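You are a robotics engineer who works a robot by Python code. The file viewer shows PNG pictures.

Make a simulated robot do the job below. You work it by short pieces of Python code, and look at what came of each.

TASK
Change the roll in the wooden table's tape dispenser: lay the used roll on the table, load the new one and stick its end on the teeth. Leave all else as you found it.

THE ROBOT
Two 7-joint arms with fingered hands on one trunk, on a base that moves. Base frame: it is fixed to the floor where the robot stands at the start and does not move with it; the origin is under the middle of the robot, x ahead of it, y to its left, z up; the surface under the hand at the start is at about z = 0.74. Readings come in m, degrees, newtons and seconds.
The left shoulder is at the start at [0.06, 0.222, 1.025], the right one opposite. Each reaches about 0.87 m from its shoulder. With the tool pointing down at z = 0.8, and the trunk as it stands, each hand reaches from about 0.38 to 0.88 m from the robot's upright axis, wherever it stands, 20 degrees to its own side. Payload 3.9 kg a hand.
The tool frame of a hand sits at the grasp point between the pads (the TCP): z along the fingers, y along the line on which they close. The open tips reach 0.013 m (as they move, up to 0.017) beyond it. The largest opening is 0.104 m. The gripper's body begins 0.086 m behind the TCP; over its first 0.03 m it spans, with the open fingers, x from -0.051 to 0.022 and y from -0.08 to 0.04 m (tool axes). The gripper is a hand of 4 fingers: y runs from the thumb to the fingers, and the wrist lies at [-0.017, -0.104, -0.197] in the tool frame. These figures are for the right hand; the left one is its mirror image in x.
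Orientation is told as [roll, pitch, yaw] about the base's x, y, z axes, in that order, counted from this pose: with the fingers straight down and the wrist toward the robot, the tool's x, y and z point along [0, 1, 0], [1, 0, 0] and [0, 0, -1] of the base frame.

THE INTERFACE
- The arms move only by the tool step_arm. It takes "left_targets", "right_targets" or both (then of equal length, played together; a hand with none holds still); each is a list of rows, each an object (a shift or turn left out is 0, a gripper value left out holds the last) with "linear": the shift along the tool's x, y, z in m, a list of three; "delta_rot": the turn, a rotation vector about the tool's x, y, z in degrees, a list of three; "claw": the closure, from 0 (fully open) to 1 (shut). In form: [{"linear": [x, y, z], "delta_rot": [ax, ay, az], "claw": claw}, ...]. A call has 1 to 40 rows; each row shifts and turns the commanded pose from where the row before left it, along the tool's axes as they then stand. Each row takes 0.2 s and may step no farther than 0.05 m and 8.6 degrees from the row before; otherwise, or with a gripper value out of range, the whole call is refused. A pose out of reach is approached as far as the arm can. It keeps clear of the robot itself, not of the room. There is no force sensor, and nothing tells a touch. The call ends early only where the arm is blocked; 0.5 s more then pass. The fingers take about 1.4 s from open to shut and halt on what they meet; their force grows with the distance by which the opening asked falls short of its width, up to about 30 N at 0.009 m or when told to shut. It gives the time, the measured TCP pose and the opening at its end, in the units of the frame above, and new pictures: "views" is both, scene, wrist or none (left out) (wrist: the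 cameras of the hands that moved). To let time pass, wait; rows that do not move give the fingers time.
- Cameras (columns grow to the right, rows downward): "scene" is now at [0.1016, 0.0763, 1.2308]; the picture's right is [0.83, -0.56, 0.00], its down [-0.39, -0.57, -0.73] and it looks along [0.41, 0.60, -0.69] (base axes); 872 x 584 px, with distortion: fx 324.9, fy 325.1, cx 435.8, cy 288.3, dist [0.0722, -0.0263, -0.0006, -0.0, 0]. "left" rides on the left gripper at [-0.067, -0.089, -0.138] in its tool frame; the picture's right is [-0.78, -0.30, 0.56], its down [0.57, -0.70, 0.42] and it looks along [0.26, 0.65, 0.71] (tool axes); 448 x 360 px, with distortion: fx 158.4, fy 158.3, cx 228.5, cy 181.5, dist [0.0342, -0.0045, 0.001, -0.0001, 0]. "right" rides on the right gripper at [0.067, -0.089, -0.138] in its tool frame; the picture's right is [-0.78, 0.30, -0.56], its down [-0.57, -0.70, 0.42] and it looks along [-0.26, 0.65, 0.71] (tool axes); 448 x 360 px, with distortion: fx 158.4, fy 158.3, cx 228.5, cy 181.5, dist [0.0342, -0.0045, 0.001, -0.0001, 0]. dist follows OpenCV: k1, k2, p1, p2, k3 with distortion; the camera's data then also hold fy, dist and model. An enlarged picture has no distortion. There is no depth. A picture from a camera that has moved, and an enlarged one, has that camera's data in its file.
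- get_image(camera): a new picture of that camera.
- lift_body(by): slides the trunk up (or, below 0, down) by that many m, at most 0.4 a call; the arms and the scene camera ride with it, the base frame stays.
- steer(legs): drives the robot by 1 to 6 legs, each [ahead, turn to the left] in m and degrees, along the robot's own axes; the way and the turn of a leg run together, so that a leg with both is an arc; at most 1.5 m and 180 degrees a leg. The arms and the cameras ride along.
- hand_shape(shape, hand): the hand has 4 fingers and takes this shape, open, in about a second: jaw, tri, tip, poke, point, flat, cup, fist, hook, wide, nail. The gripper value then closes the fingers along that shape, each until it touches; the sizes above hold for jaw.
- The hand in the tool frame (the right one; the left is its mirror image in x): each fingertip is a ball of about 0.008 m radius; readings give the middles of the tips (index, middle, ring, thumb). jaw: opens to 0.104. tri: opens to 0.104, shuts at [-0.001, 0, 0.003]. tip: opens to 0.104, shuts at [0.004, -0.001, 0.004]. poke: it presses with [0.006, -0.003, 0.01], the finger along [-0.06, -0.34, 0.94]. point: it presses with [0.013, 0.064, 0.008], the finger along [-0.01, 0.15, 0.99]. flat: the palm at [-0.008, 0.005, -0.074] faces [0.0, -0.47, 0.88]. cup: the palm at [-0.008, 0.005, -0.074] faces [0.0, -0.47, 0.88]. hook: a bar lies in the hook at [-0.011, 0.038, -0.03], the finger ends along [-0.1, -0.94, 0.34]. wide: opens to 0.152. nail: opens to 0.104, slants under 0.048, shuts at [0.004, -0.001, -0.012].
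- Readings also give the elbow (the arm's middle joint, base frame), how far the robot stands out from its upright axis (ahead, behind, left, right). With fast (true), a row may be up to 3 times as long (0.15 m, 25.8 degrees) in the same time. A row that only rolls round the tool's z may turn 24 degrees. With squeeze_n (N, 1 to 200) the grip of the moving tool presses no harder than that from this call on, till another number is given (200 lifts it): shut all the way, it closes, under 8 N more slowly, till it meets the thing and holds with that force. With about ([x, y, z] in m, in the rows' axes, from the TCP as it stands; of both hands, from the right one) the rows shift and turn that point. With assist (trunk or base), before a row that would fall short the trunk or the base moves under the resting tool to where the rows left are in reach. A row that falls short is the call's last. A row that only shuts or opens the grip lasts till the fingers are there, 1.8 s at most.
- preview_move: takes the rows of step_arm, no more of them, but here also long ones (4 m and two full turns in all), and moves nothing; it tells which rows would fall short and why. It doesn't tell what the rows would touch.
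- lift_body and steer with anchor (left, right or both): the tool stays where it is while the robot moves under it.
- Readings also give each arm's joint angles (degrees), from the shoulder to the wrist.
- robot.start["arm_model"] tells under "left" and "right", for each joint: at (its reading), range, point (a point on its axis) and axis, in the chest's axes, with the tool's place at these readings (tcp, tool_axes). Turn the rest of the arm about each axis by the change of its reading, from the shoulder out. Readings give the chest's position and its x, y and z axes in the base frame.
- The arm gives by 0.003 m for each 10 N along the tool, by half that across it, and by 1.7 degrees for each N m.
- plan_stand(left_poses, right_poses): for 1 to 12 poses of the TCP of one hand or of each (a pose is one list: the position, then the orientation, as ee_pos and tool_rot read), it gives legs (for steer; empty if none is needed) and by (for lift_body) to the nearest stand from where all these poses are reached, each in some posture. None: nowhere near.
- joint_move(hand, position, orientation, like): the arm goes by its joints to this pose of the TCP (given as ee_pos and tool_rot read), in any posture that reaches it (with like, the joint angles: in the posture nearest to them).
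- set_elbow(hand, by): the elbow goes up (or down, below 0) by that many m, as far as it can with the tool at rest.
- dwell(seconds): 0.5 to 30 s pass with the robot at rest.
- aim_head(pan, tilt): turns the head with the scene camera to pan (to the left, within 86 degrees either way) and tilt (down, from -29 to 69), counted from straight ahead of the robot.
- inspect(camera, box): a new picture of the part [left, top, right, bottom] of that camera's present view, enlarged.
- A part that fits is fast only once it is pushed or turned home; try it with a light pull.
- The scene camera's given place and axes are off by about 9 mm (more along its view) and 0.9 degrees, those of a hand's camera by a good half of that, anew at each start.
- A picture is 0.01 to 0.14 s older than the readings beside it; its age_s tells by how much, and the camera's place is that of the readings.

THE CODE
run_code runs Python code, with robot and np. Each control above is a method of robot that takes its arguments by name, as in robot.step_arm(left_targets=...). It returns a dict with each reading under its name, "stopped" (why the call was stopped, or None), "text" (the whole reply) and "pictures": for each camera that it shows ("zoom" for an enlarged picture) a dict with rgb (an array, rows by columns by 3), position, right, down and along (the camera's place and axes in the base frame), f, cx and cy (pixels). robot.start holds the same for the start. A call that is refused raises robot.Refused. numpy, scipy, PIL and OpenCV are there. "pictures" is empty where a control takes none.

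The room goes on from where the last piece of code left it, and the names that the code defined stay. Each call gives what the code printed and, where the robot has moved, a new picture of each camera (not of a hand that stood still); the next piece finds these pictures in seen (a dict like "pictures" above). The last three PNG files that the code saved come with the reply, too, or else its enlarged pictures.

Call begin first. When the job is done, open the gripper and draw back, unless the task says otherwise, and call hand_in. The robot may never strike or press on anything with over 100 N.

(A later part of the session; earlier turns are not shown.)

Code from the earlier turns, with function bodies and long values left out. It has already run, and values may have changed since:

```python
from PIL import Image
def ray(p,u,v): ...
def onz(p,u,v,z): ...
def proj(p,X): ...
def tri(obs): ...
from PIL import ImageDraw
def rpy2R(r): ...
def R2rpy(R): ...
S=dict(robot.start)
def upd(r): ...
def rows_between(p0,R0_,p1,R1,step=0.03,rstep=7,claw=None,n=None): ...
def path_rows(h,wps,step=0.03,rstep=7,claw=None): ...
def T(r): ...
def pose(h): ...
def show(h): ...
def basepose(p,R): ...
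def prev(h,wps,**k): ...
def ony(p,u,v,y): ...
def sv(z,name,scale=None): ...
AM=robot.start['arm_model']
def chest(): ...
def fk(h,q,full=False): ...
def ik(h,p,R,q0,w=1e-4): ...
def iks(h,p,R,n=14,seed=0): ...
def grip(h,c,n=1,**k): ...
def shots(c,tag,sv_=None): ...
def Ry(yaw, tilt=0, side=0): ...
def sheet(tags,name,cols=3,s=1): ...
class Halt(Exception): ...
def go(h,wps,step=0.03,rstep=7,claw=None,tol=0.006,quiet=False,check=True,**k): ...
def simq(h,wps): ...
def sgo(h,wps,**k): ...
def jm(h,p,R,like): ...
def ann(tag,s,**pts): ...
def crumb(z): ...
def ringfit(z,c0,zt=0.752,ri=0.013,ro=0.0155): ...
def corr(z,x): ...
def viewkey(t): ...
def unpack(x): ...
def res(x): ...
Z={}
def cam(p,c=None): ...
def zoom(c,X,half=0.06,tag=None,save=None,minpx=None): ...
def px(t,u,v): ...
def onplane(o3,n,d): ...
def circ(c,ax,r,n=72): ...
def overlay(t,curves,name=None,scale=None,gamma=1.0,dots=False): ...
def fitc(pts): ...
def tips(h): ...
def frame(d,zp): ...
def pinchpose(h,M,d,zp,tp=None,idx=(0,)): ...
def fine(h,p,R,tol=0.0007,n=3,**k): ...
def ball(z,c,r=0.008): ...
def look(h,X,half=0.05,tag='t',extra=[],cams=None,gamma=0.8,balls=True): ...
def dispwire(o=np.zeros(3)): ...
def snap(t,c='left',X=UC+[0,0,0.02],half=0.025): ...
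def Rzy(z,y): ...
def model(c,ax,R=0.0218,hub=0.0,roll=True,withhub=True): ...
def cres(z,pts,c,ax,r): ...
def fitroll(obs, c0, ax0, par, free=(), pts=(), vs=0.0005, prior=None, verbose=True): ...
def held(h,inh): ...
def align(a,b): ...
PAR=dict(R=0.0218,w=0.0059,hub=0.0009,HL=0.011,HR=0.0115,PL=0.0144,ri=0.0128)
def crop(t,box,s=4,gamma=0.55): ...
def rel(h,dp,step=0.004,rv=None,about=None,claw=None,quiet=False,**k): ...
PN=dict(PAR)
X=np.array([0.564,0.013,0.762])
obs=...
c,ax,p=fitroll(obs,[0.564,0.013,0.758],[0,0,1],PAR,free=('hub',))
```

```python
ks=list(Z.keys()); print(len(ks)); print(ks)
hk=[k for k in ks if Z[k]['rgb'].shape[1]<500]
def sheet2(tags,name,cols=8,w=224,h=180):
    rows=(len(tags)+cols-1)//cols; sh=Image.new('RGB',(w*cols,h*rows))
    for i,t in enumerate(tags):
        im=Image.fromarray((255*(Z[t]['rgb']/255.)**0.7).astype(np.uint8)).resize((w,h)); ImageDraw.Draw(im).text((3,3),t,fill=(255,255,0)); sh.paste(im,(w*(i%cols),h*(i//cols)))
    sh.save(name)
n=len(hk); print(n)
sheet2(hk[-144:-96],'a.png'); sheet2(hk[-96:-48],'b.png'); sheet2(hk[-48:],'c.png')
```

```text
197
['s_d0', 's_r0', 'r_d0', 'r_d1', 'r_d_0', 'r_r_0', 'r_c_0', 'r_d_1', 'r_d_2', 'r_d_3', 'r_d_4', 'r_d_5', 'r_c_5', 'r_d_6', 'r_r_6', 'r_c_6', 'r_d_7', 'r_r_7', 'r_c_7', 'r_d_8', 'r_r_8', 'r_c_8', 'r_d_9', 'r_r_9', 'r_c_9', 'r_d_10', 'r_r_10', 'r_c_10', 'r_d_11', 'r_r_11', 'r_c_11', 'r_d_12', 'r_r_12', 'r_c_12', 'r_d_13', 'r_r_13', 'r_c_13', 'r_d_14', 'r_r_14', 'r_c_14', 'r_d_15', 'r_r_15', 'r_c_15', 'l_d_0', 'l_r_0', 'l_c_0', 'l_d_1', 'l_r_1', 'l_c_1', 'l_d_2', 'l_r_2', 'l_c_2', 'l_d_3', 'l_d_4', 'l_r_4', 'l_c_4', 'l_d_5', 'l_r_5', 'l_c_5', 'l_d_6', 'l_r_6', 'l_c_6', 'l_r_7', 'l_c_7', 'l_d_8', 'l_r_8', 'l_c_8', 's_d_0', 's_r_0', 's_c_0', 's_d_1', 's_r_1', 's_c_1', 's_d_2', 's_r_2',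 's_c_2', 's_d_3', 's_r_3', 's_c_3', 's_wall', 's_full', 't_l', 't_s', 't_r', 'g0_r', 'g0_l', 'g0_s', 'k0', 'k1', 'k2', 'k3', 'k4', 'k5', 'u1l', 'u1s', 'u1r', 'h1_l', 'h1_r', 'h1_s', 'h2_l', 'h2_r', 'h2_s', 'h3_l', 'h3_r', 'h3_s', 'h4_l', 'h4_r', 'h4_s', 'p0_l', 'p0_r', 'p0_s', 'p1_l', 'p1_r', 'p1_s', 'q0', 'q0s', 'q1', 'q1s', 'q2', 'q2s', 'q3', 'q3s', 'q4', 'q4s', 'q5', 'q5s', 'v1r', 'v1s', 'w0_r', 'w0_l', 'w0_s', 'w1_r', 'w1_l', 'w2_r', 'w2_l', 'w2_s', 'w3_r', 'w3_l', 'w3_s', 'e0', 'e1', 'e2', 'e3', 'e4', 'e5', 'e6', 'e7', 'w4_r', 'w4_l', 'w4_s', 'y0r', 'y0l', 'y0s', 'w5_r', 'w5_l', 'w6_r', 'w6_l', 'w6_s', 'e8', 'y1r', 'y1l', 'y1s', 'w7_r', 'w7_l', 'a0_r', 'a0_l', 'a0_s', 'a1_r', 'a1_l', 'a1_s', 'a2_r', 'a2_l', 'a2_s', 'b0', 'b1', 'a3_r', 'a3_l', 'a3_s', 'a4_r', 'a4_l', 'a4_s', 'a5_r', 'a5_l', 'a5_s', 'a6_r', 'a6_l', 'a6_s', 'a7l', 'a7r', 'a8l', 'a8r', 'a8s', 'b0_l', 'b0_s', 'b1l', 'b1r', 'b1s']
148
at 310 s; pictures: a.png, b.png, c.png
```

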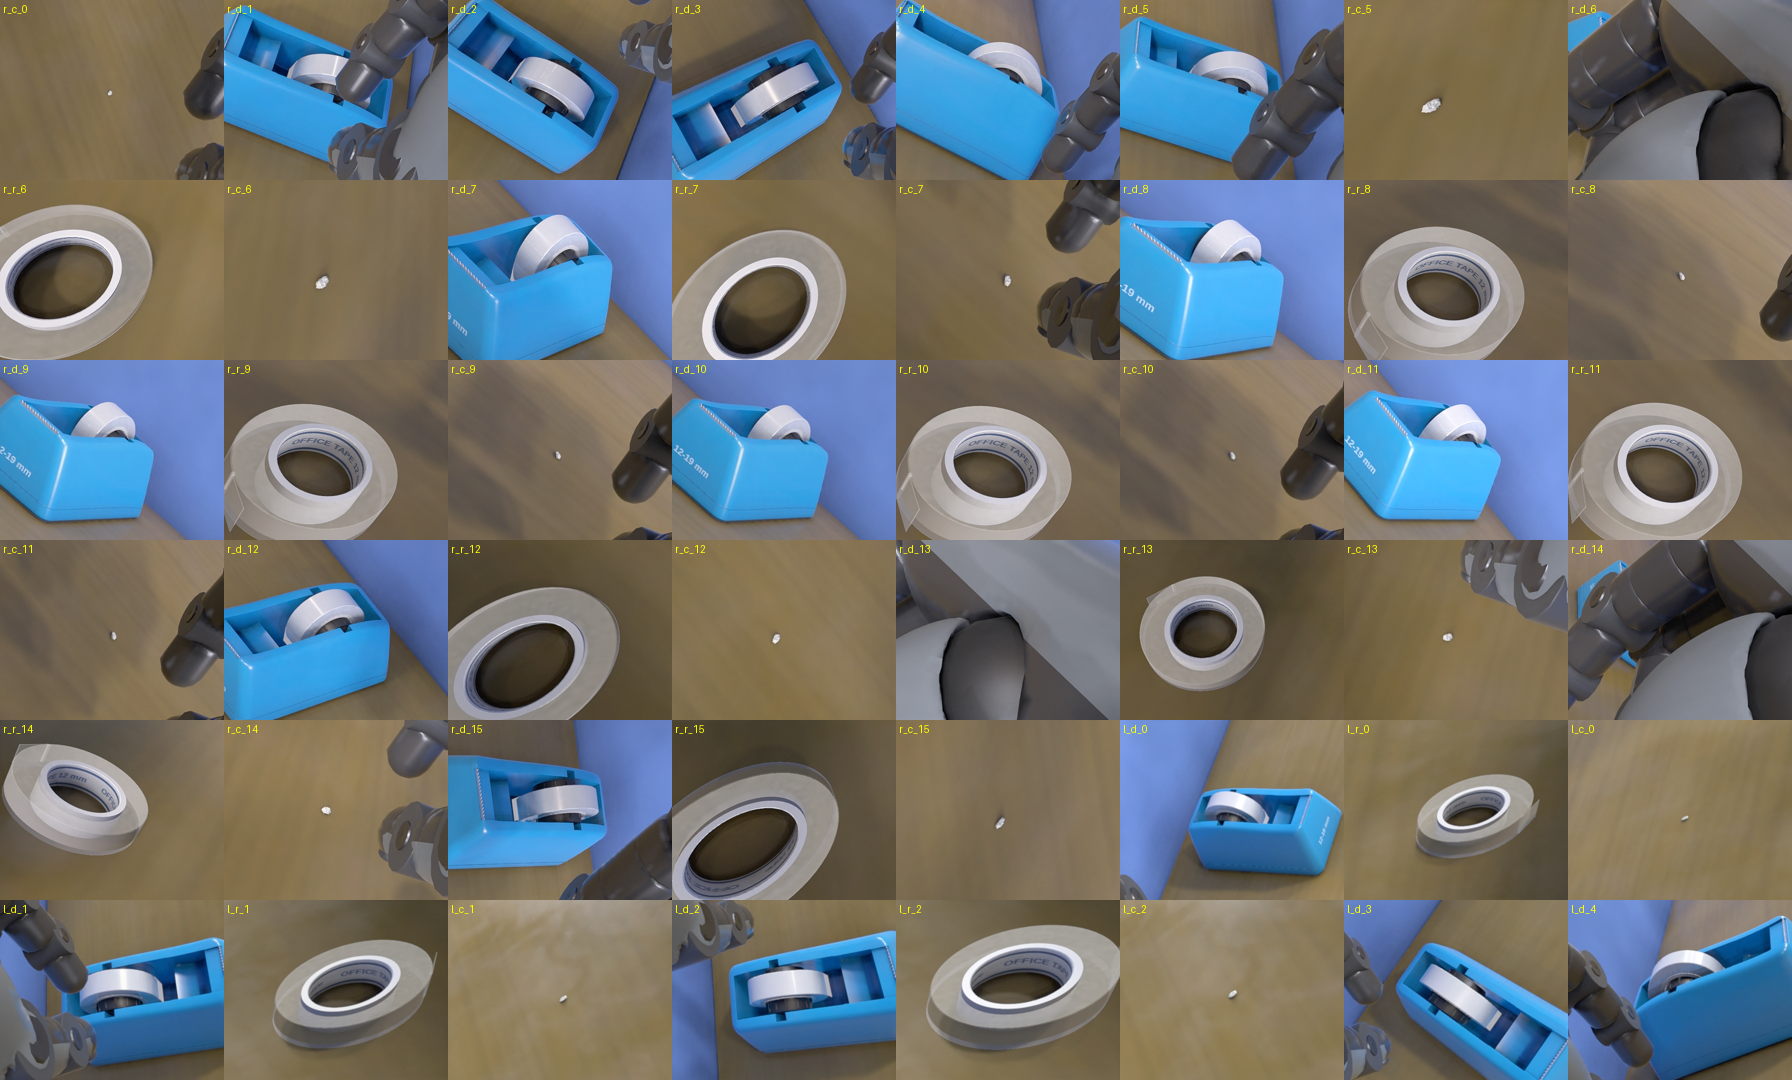

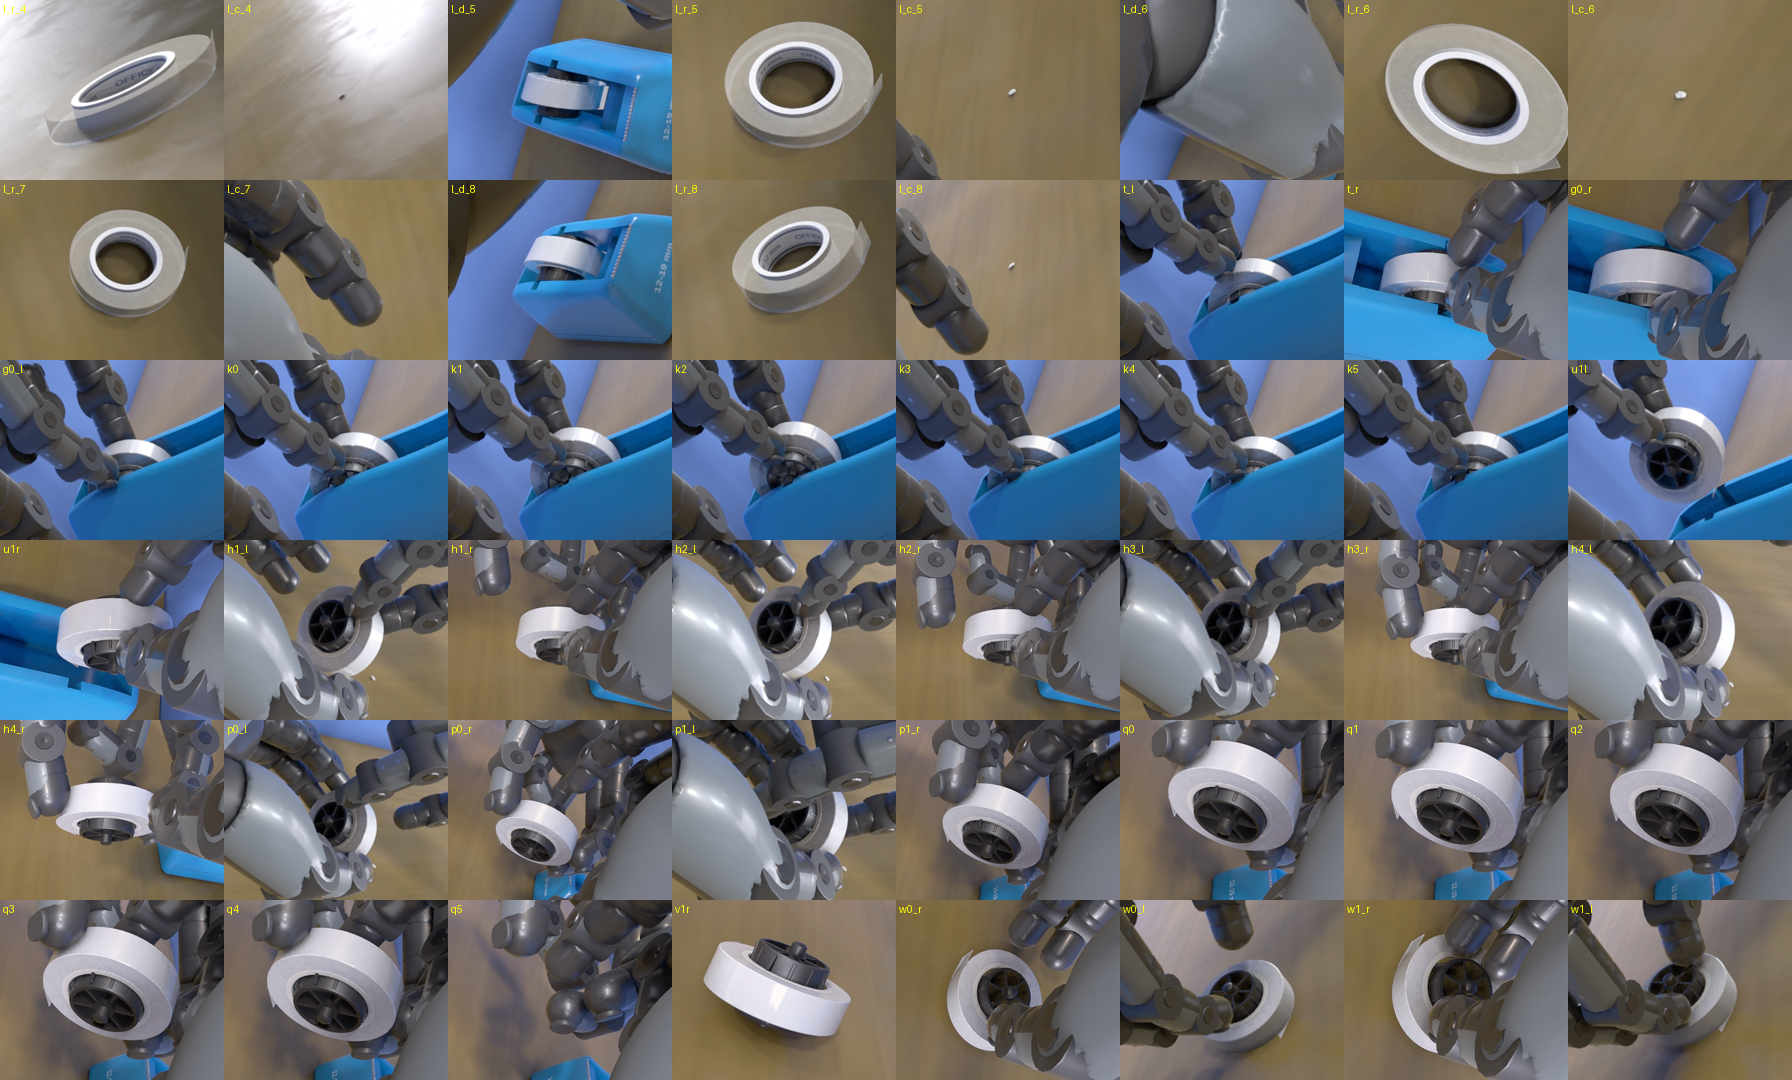

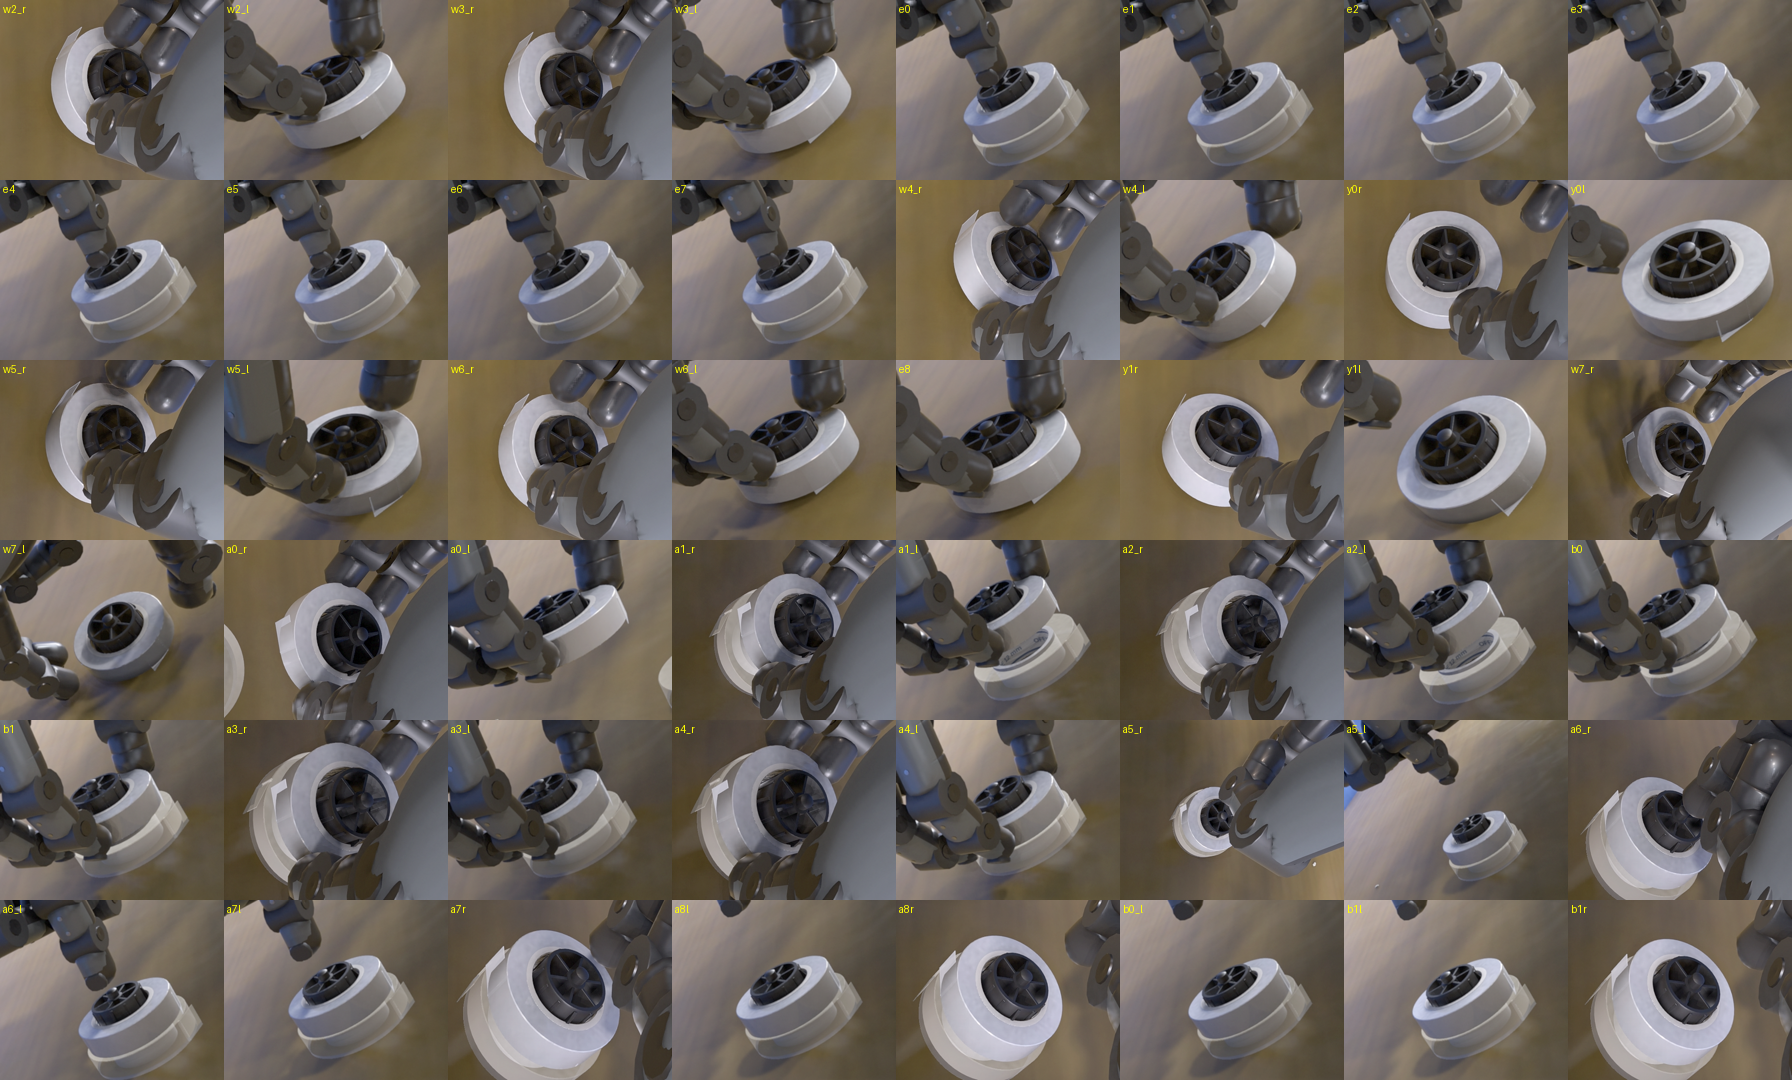

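```python
def big(t,box,s=5,gamma=0.5):
    return crop(t,box,s,gamma)
def row(ims,name):
    w=sum(i.width for i in ims); h=max(i.height for i in ims); sh=Image.new('RGB',(w,h)); x=0
    for i in ims: sh.paste(i,(x,0)); x+=i.width
    sh.save(name)
row([big('q1',[240,230,620,520],4),big('q4',[240,230,620,520],4)],'a.png')
row([big('v1r',[260,120,640,410],4),big('y0l',[240,110,660,430],4)],'b.png')
row([big('a7r',[320,160,700,520],4),big('h4_r',[240,200,620,520],4)],'c.png')
```

```text
at 310 s; pictures: a.png, b.png, c.png
```

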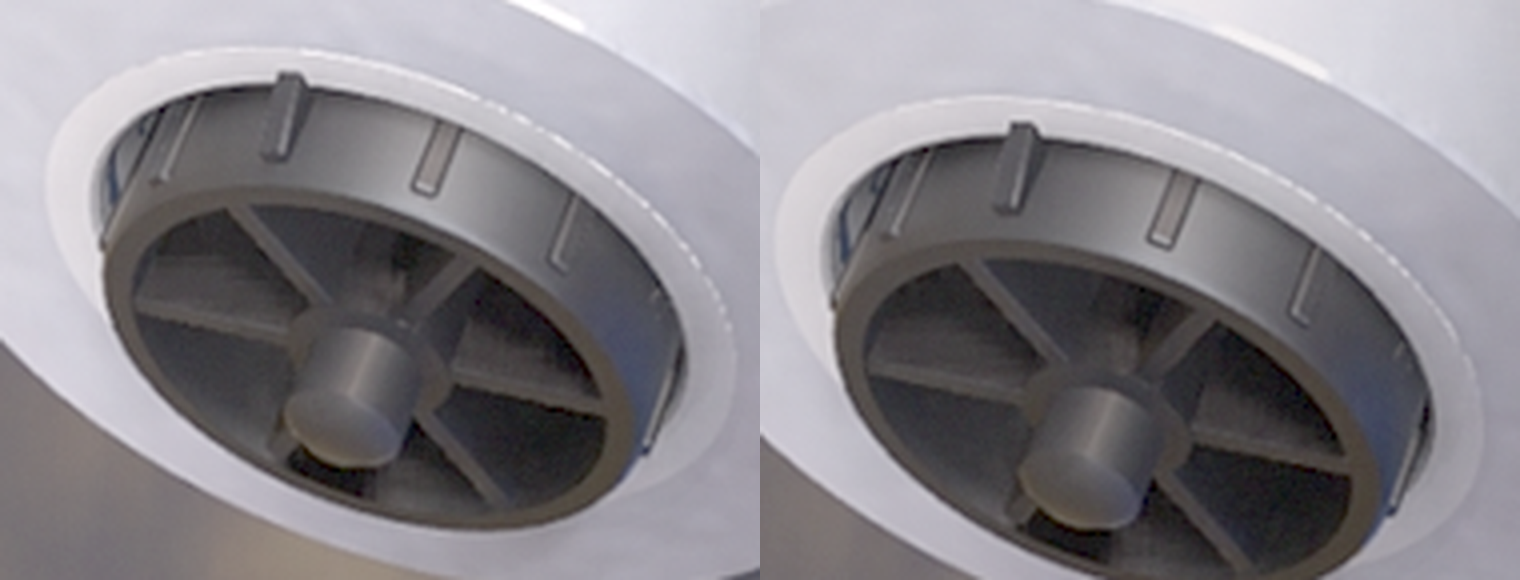

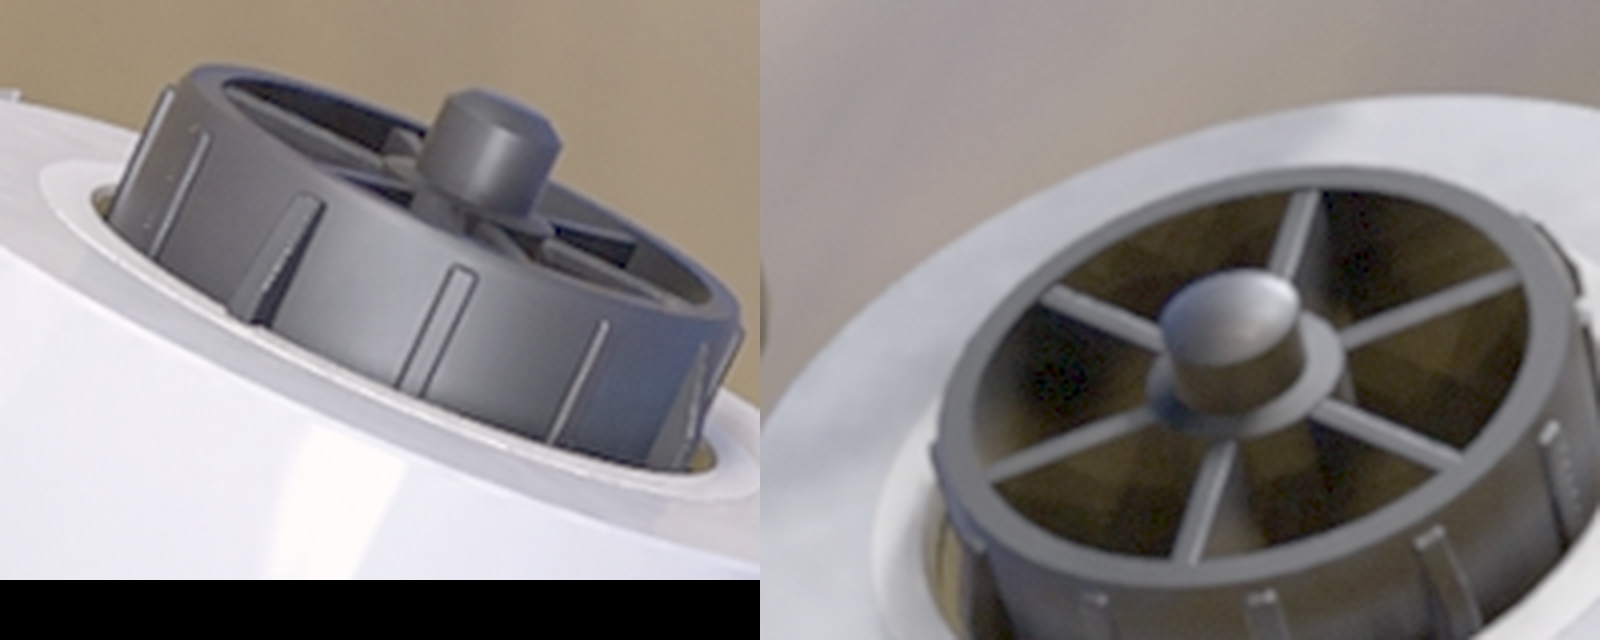

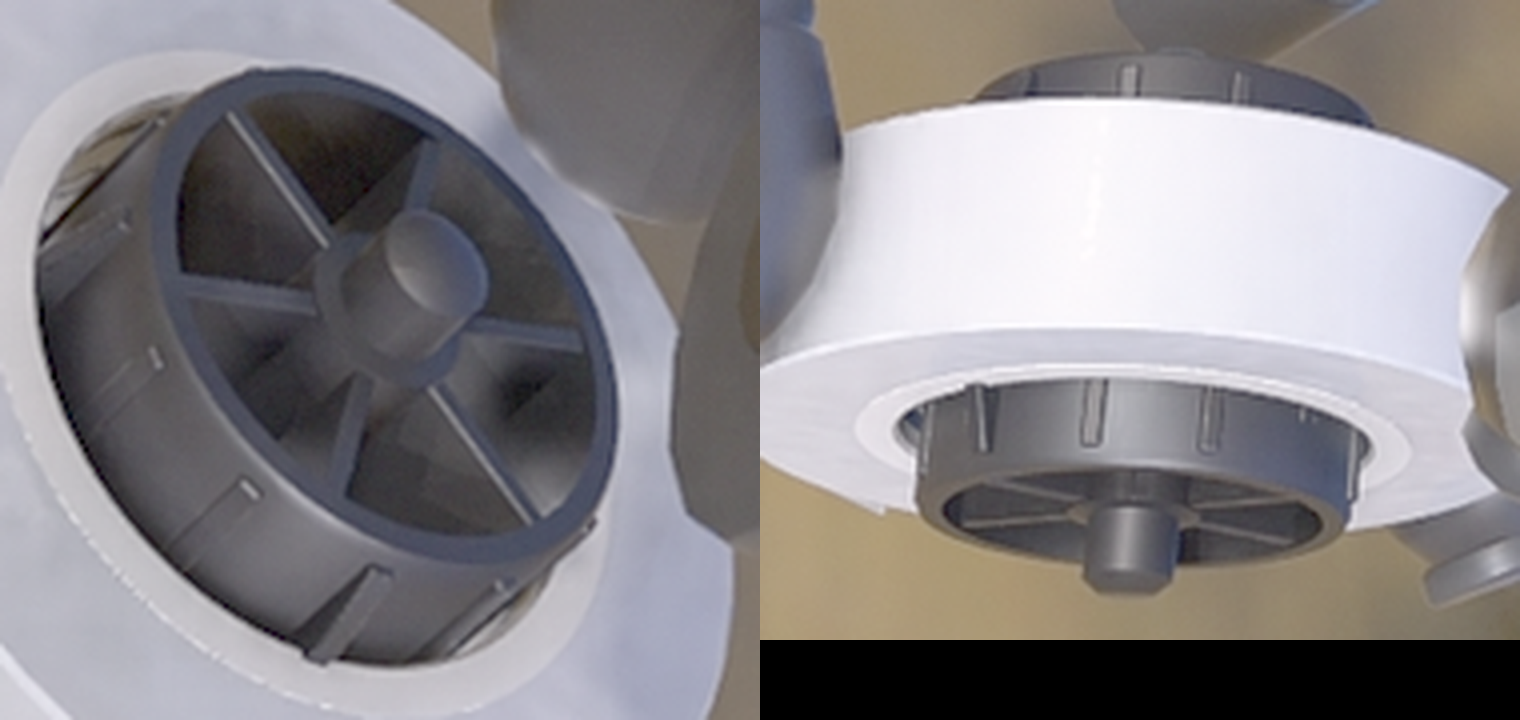

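```python
r=grip('left',0.45,n=2); show('left'); print(np.array(S['left_fingertips']))
SC=np.array([0.5641,0.0125,0.7583])
for az in (-45,-30,-15,0,15,25):
  for a in (40,50):
    d=np.array([np.cos(np.radians(az)),np.sin(np.radians(az)),0]); side=np.cross(d,[0,0,1.])
    zp=side*np.sin(np.radians(a))+np.array([0,0,-1.])*np.cos(np.radians(a))
    p,R=pinchpose('left',SC+[0,0,0.001],d,zp)
    tp=p+np.array(S['left_fingertips'])@R.T
    print(az,a,p.round(3),np.round(R2rpy(R),1),'lowest tip z',tp[:,2].round(3),end=' ')
    try:
        q=ik('left',p,R); print(q if not isinstance(q,tuple) else [np.round(x,1) for x in q])
    except Exception as e: print(e)
```

```text
left pos [0.6204 0.1601 0.7902] rpy [  0.1 -28.5 -65. ] gap 0.0572 q [35.2, 74.6, -63.4, 124.7, 99.4, -8.7, -37.4] elbow [0.3314 0.5655 1.0662] t 311.7
[[-0.0102  0.034   0.0048]
 [ 0.0117 -0.0027 -0.0458]
 [ 0.03   -0.0062 -0.0538]
 [-0.0005 -0.0378  0.003 ]]
-45 40 [0.57  0.017 0.759] [-39.9   3.9 -38.2] lowest tip z [0.759 0.787 0.781 0.759] ik() missing 1 required positional argument: 'q0'
-45 50 [0.57  0.016 0.758] [-49.8   5.  -39. ] lowest tip z [0.759 0.778 0.77  0.759] ik() missing 1 required positional argument: 'q0'
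-30 40 [0.568 0.018 0.759] [-39.9   3.9 -23.2] lowest tip z [0.759 0.787 0.781 0.759] ik() missing 1 required positional argument: 'q0'
-30 50 [0.568 0.018 0.758] [-49.8   5.  -24. ] lowest tip z [0.759 0.778 0.77  0.759] ik() missing 1 required positional argument: 'q0'
-15 40 [0.567 0.019 0.759] [-39.9   3.9  -8.2] lowest tip z [0.759 0.787 0.781 0.759] ik() missing 1 required positional argument: 'q0'
-15 50 [0.567 0.019 0.758] [-49.8   5.   -9. ] lowest tip z [0.759 0.778 0.77  0.759] ik() missing 1 required positional argument: 'q0'
0 40 [0.565 0.019 0.759] [-39.9   3.9   6.8] lowest tip z [0.759 0.787 0.781 0.759] ik() missing 1 required positional argument: 'q0'
0 50 [0.565 0.019 0.758] [-49.8   5.    6. ] lowest tip z [0.759 0.778 0.77  0.759] ik() missing 1 required positional argument: 'q0'
15 40 [0.563 0.019 0.759] [-39.9   3.9  21.8] lowest tip z [0.759 0.787 0.781 0.759] ik() missing 1 required positional argument: 'q0'
15 50 [0.563 0.019 0.758] [-49.8   5.   21. ] lowest tip z [0.759 0.778 0.77  0.759] ik() missing 1 required positional argument: 'q0'
25 40 [0.562 0.019 0.759] [-39.9   3.9  31.8] lowest tip z [0.759 0.787 0.781 0.759] ik() missing 1 required positional argument: 'q0'
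25 50 [0.562 0.019 0.758] [-49.8   5.   31. ] lowest tip z [0.759 0.778 0.77  0.759] ik() missing 1 required positional argument: 'q0'
at 312 s; pictures: scene, left
```

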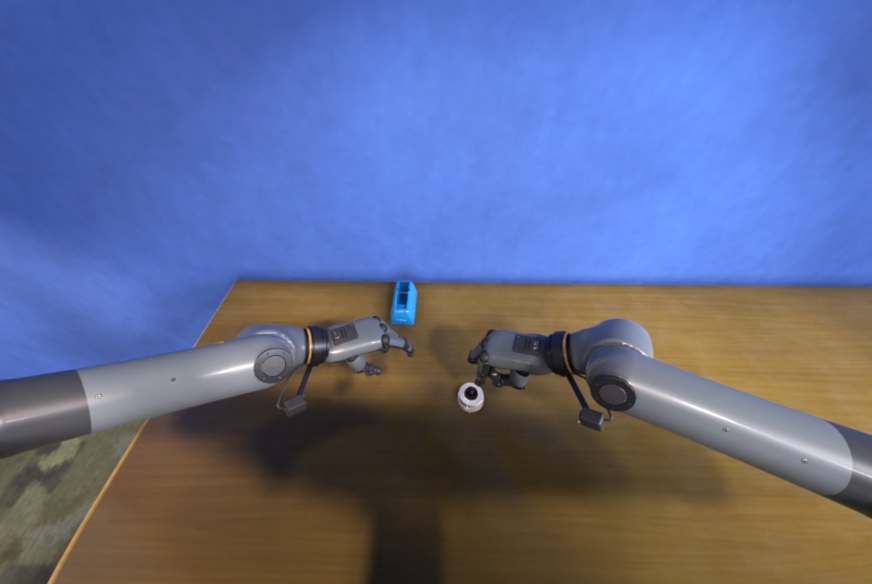

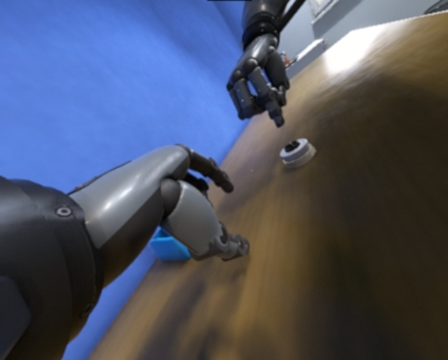

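```python
def sidepose(h,M,az,a,tp=None):
    d=np.array([np.cos(np.radians(az)),np.sin(np.radians(az)),0]); side=np.cross(d,[0,0,1.])*(1 if h=='left' else -1)
    zp=side*np.sin(np.radians(a))+np.array([0,0,-1.])*np.cos(np.radians(a))
    return pinchpose(h,M,d,zp,tp)
for az in (-60,-45,-30,-15,0):
  for a in (30,40):
    p,R=sidepose('left',SC+[0,0,0.001],az,a)
    o=simq('left',[(np.array([0.62,0.16,0.83]),R),(p,R)])
    q,e=o[-1]; print(az,a,np.round(q),round(e,4),'max flex',max(x[3] for x,_ in o).round(),'elbow',fk('left',q,True)[2][3].round(2))
print(AM['left']['range'])
```

```text
-60 30 [ 54.  47. -77. 112.  75. -36.  28.] 0.0 max flex 124.0 elbow [0.44 0.46 1.02]
-60 40 [ 57.  46. -78. 106.  99. -34.  13.] 0.0 max flex 121.0 elbow [0.45 0.45 1.03]
-45 30 [ 38.  45. -67. 118.  48. -43.  49.] 0.0 max flex 126.0 elbow [0.39 0.47 0.96]
-45 40 [ 45.  49. -75. 115.  65. -30.  46.] 0.0 max flex 124.0 elbow [0.41 0.48 1.  ]
-30 30 [ 23.  38. -59. 121.  27. -52.  63.] 0.0 max flex 128.0 elbow [0.34 0.46 0.91]
-30 40 [ 24.  42. -60. 119.  37. -41.  63.] 0.0 max flex 126.0 elbow [0.34 0.47 0.92]
-15 30 [ 13.  30. -57. 122.   7. -61.  74.] 0.0 max flex 132.0 elbow [0.29 0.43 0.87]
-15 40 [  7.  31. -52. 121.  14. -51.  71.] 0.0 max flex 130.0 elbow [0.27 0.43 0.87]
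0 30 [  4.  20. -57. 120. -11. -68.  82.] 0.0 max flex 133.0 elbow [0.24 0.38 0.84]
0 40 [ -2.  22. -53. 121.  -7. -56.  83.] 0.0 max flex 133.0 elbow [0.22 0.39 0.85]
[[-66.0, 170.0], [-23.0, 147.0], [-147.0, 147.0], [2.0, 144.0], [-164.0, 164.0], [-115.0, 115.0], [-172.0, 172.0]]
at 312 s; pictures: none, as the robot has not moved
```

```python
go('right',[(np.array([0.568,-0.05,0.80]),Ry(70,20))])
grip('left',0.42,n=1)
tpL=np.array(S['left_fingertips']); print(tpL)
pL,RL=sidepose('left',SC+[0,0,0.002],-50,35)
sgo('left',[(np.array([0.61,0.12,0.82]),RL),(pL+[0,0,0.035],RL)])
go('left',[(pL+[0,0,0.008],RL)],step=0.01)
print(tips('left'))
look('left',SC,0.04,'c0',cams=['left','right','scene'])
```

```text
right pos [ 0.5688 -0.0513  0.8017] rpy [  0.2 -20.2  69.5] gap 0.0 q [9.3, 79.0, -34.0, 132.6, 98.4, -27.5, -40.0] elbow [ 0.2598 -0.4192  1.0571] t 312.6
[[-0.0098  0.036   0.0053]
 [ 0.0117 -0.0027 -0.0458]
 [ 0.03   -0.0062 -0.0538]
 [-0.0005 -0.0388  0.003 ]]
left pos [0.5692 0.0185 0.793 ] rpy [-34.9   3.1 -43.6] gap 0.0616 q [51.6, 51.7, -74.6, 118.7, 69.1, -34.4, 42.8] elbow [0.4277 0.4813 1.0271] t 315.7
left pos [0.5705 0.0148 0.7694] rpy [-35.2   2.7 -43.1] gap 0.0616 q [49.5, 49.6, -75.7, 115.7, 67.1, -32.3, 41.9] elbow [0.4275 0.4774 1.0109] t 316.8
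[[ 0.5895 -0.0196  0.7702]
 [ 0.5942  0.0419  0.8002]
 [ 0.6049  0.0587  0.7963]
 [ 0.5407  0.0397  0.7691]]
at 317 s; pictures: scene, right, left, a.png, b.png, c.png
```

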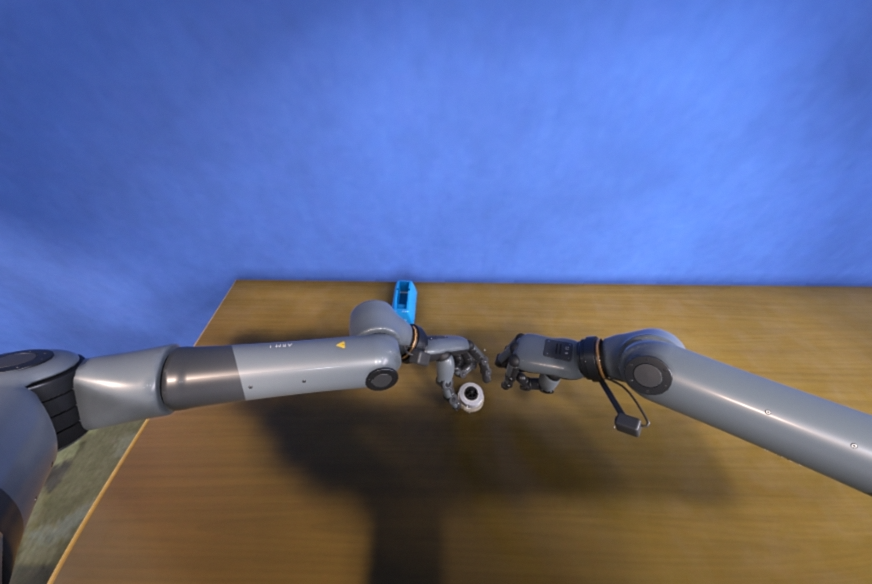

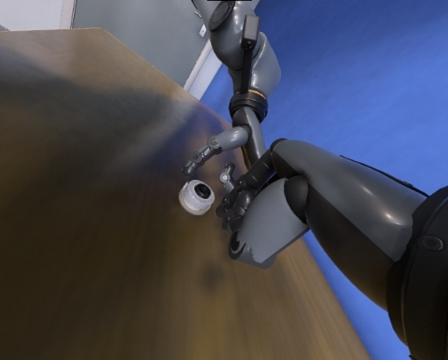

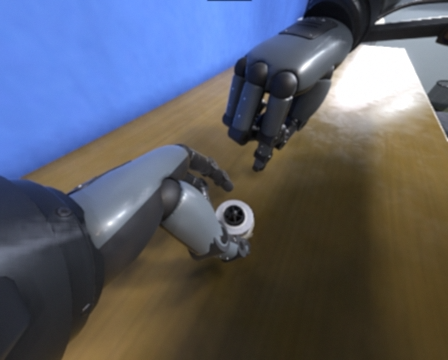

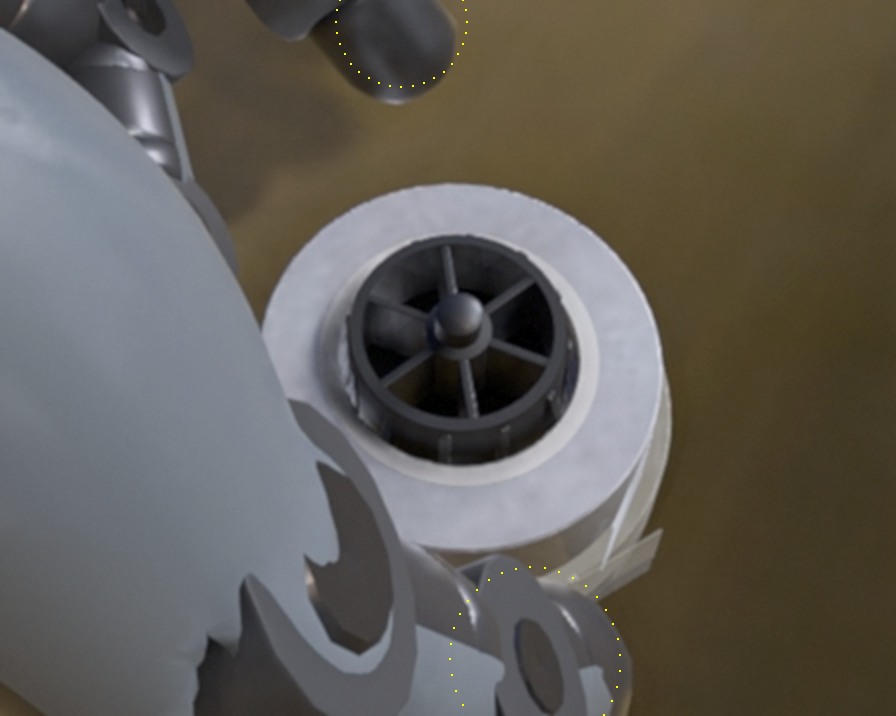

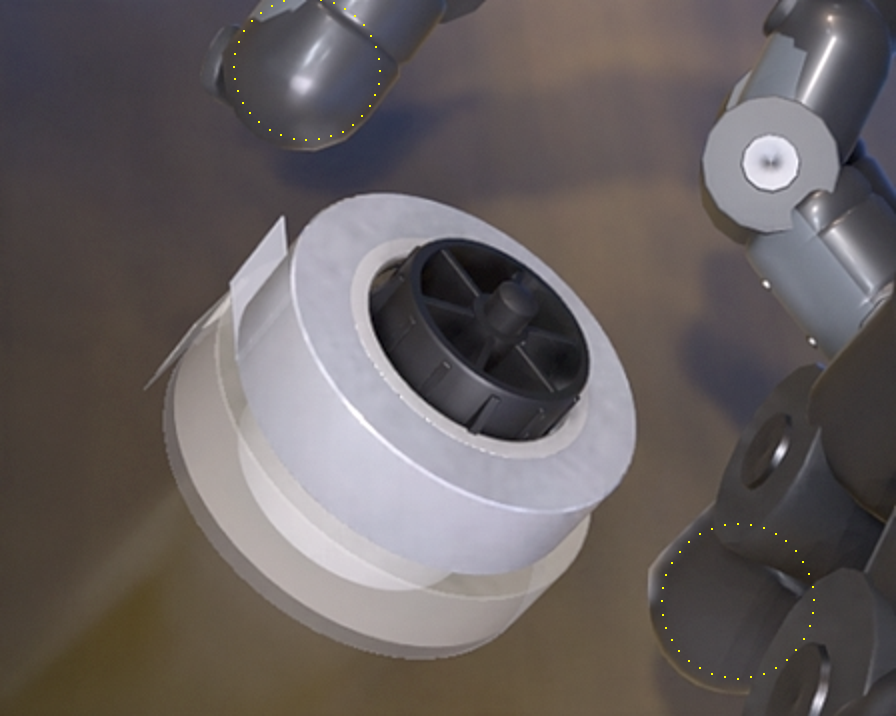

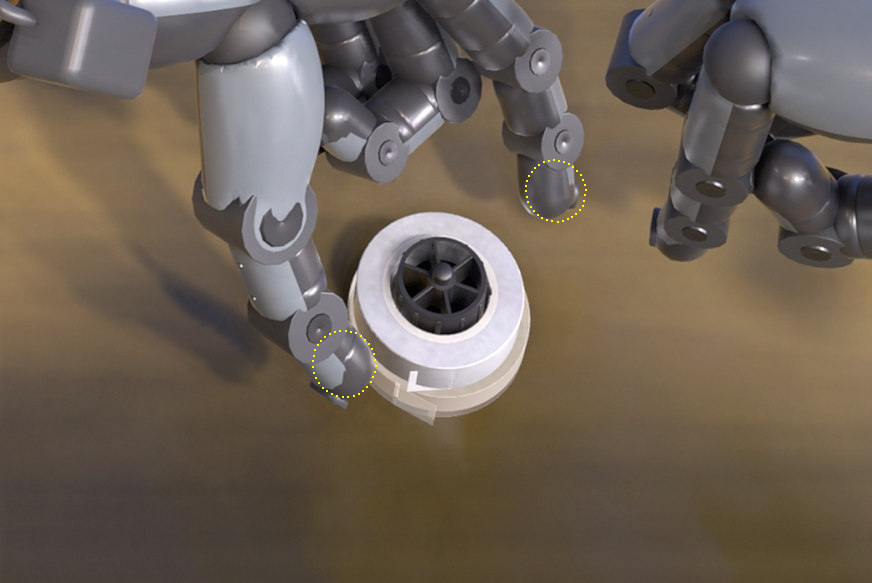

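```python
grip('left',0.51,n=1,squeeze_n=12)
tpL=np.array(S['left_fingertips']); print(tpL,S['left_opening'] if 'left_opening' in S else '')
pL,RL=sidepose('left',SC+[0,0,0.002],-50,35)
go('left',[(pL+[0,0,0.006],RL)],step=0.004,quiet=True)
fine('left',pL,RL,step=0.003)
print(tips('left'), (tips('left')[0]+tips('left')[3])/2)
look('left',SC,0.04,'c1',cams=['left','right','scene'])
```

```text
[[-0.0105  0.0326  0.0048]
 [ 0.0115 -0.0022 -0.0445]
 [ 0.0305 -0.007  -0.0528]
 [-0.001  -0.0339  0.0026]] 
left pos [0.5686 0.0167 0.7592] rpy [-34.9   3.  -42. ] gap 0.0504 q [48.0, 49.1, -76.1, 115.1, 64.0, -32.1, 43.6] elbow [0.4188 0.4765 1.0053] t 320.7
[[ 0.5853 -0.0136  0.7596]
 [ 0.5915  0.0431  0.7892]
 [ 0.6013  0.0615  0.7854]
 [ 0.5418  0.0377  0.7594]] [0.5635 0.0121 0.7595]
at 321 s; pictures: scene, left, a.png, b.png, c.png
```

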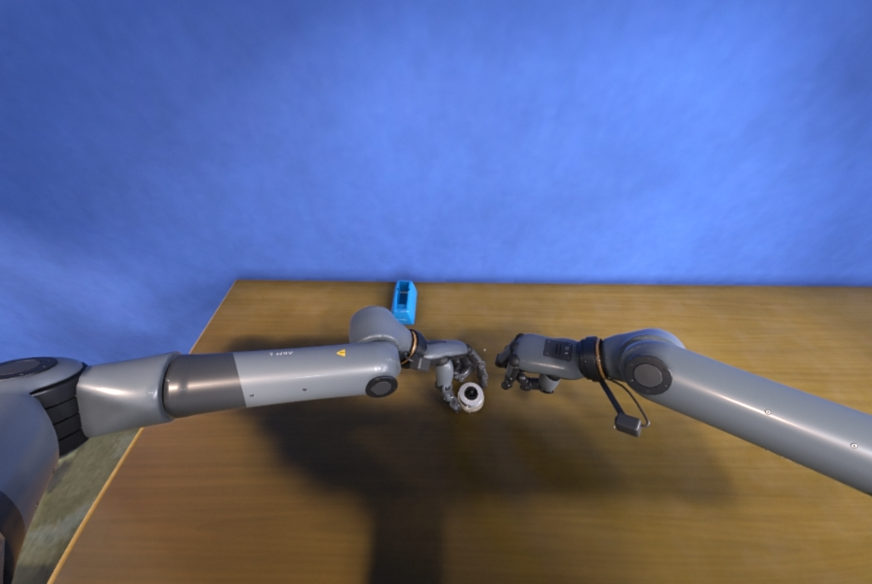

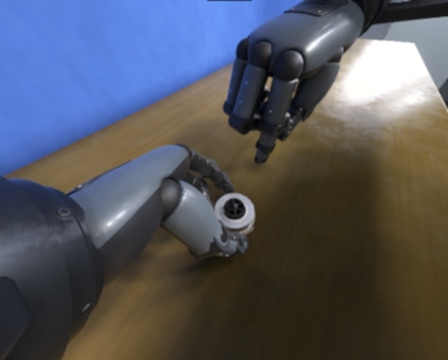

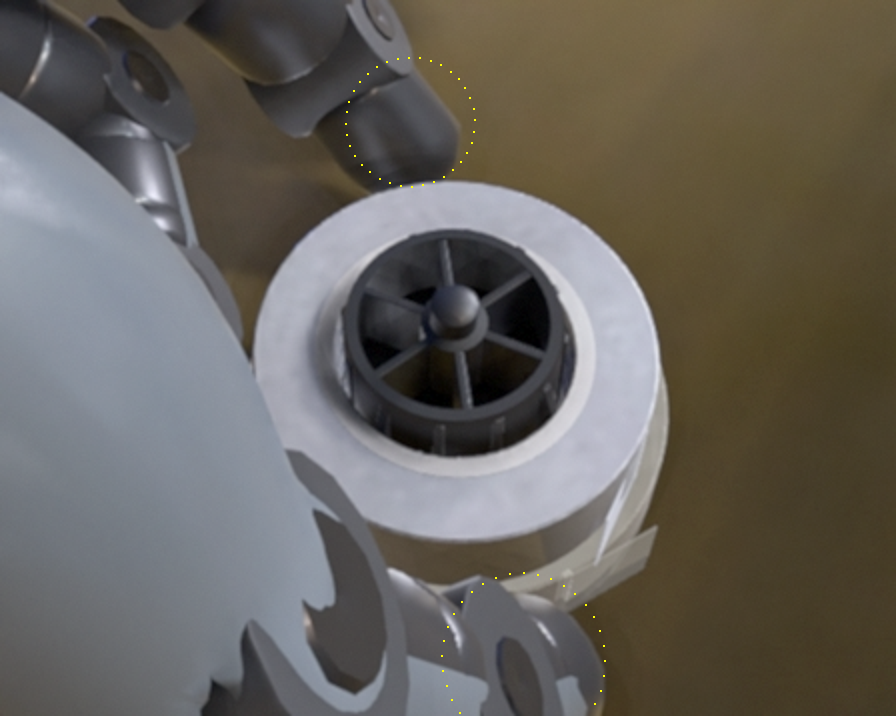

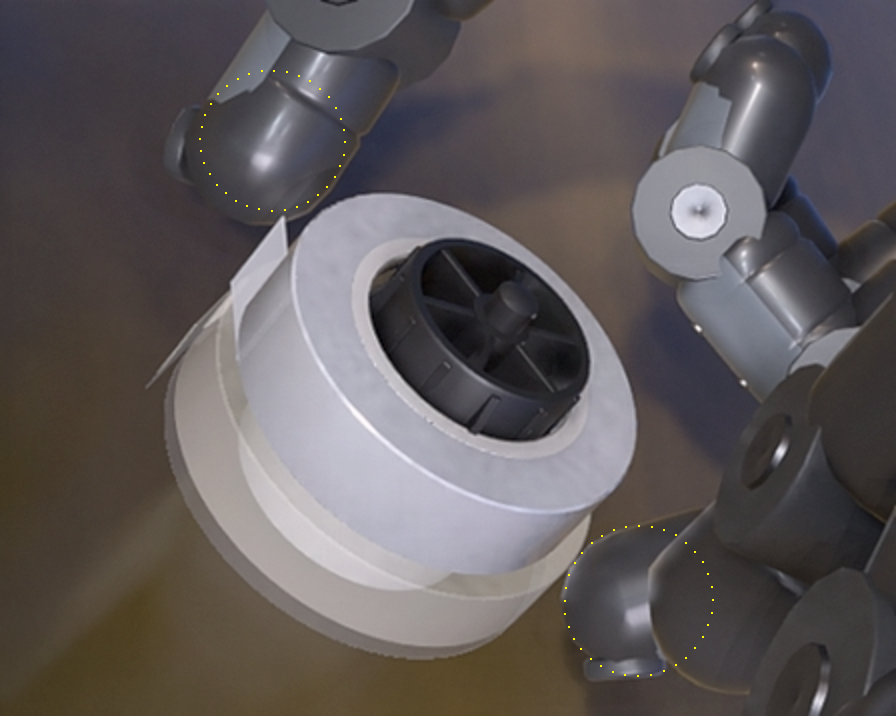

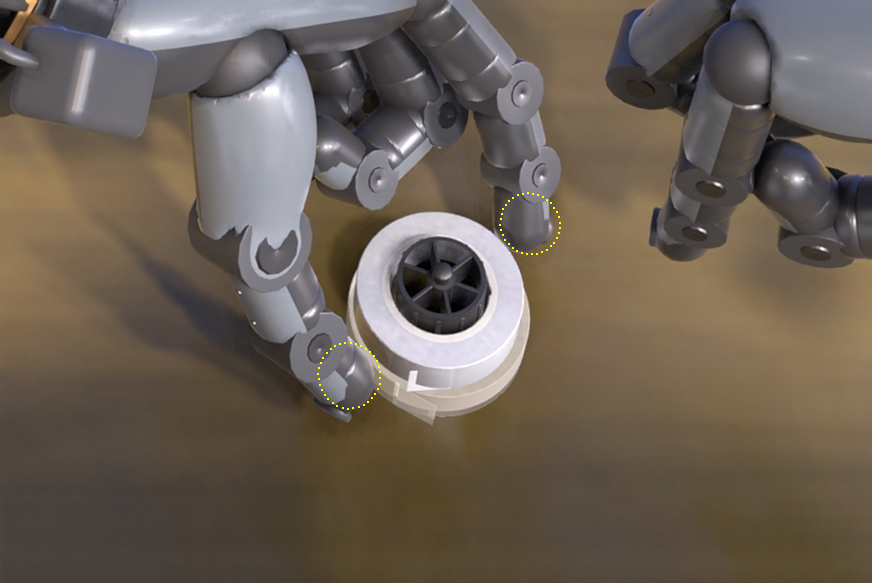

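```python
rel('left',[0,0,0.0007],quiet=True)
grip('left',0.6,n=1,squeeze_n=12); grip('left',1.0,n=1,squeeze_n=12); show('left'); print(tips('left'))
tg=[]
snap('c2r','right',SC,0.03); snap('c2l','left',SC,0.03)
rel('left',[0,0,0.0025],step=0.001)
snap('c3r','right',SC,0.03); snap('c3l','left',SC,0.03)
overlay('c2r',[],'a.png',gamma=0.7); overlay('c3r',[],'b.png',gamma=0.7); overlay('c3l',[],'c.png',gamma=0.7)
```

```text
left pos [0.5698 0.0169 0.7587] rpy [-34.8   3.1 -42.2] gap 0.0385 q [48.1, 49.2, -76.0, 115.3, 64.0, -32.2, 43.7] elbow [0.4188 0.4765 1.0053] t 322.8
[[ 0.5822 -0.0074  0.7593]
 [ 0.5961  0.0476  0.7983]
 [ 0.6074  0.0644  0.7938]
 [ 0.548   0.0357  0.7569]]
left pos [0.5696 0.0173 0.762 ] rpy [-34.8   3.1 -42.2] gap 0.0384 q [48.3, 49.3, -75.8, 115.6, 64.1, -32.4, 43.8] elbow [0.4221 0.4768 1.011 ] t 323.9
at 324 s; pictures: scene, left, a.png, b.png, c.png
```

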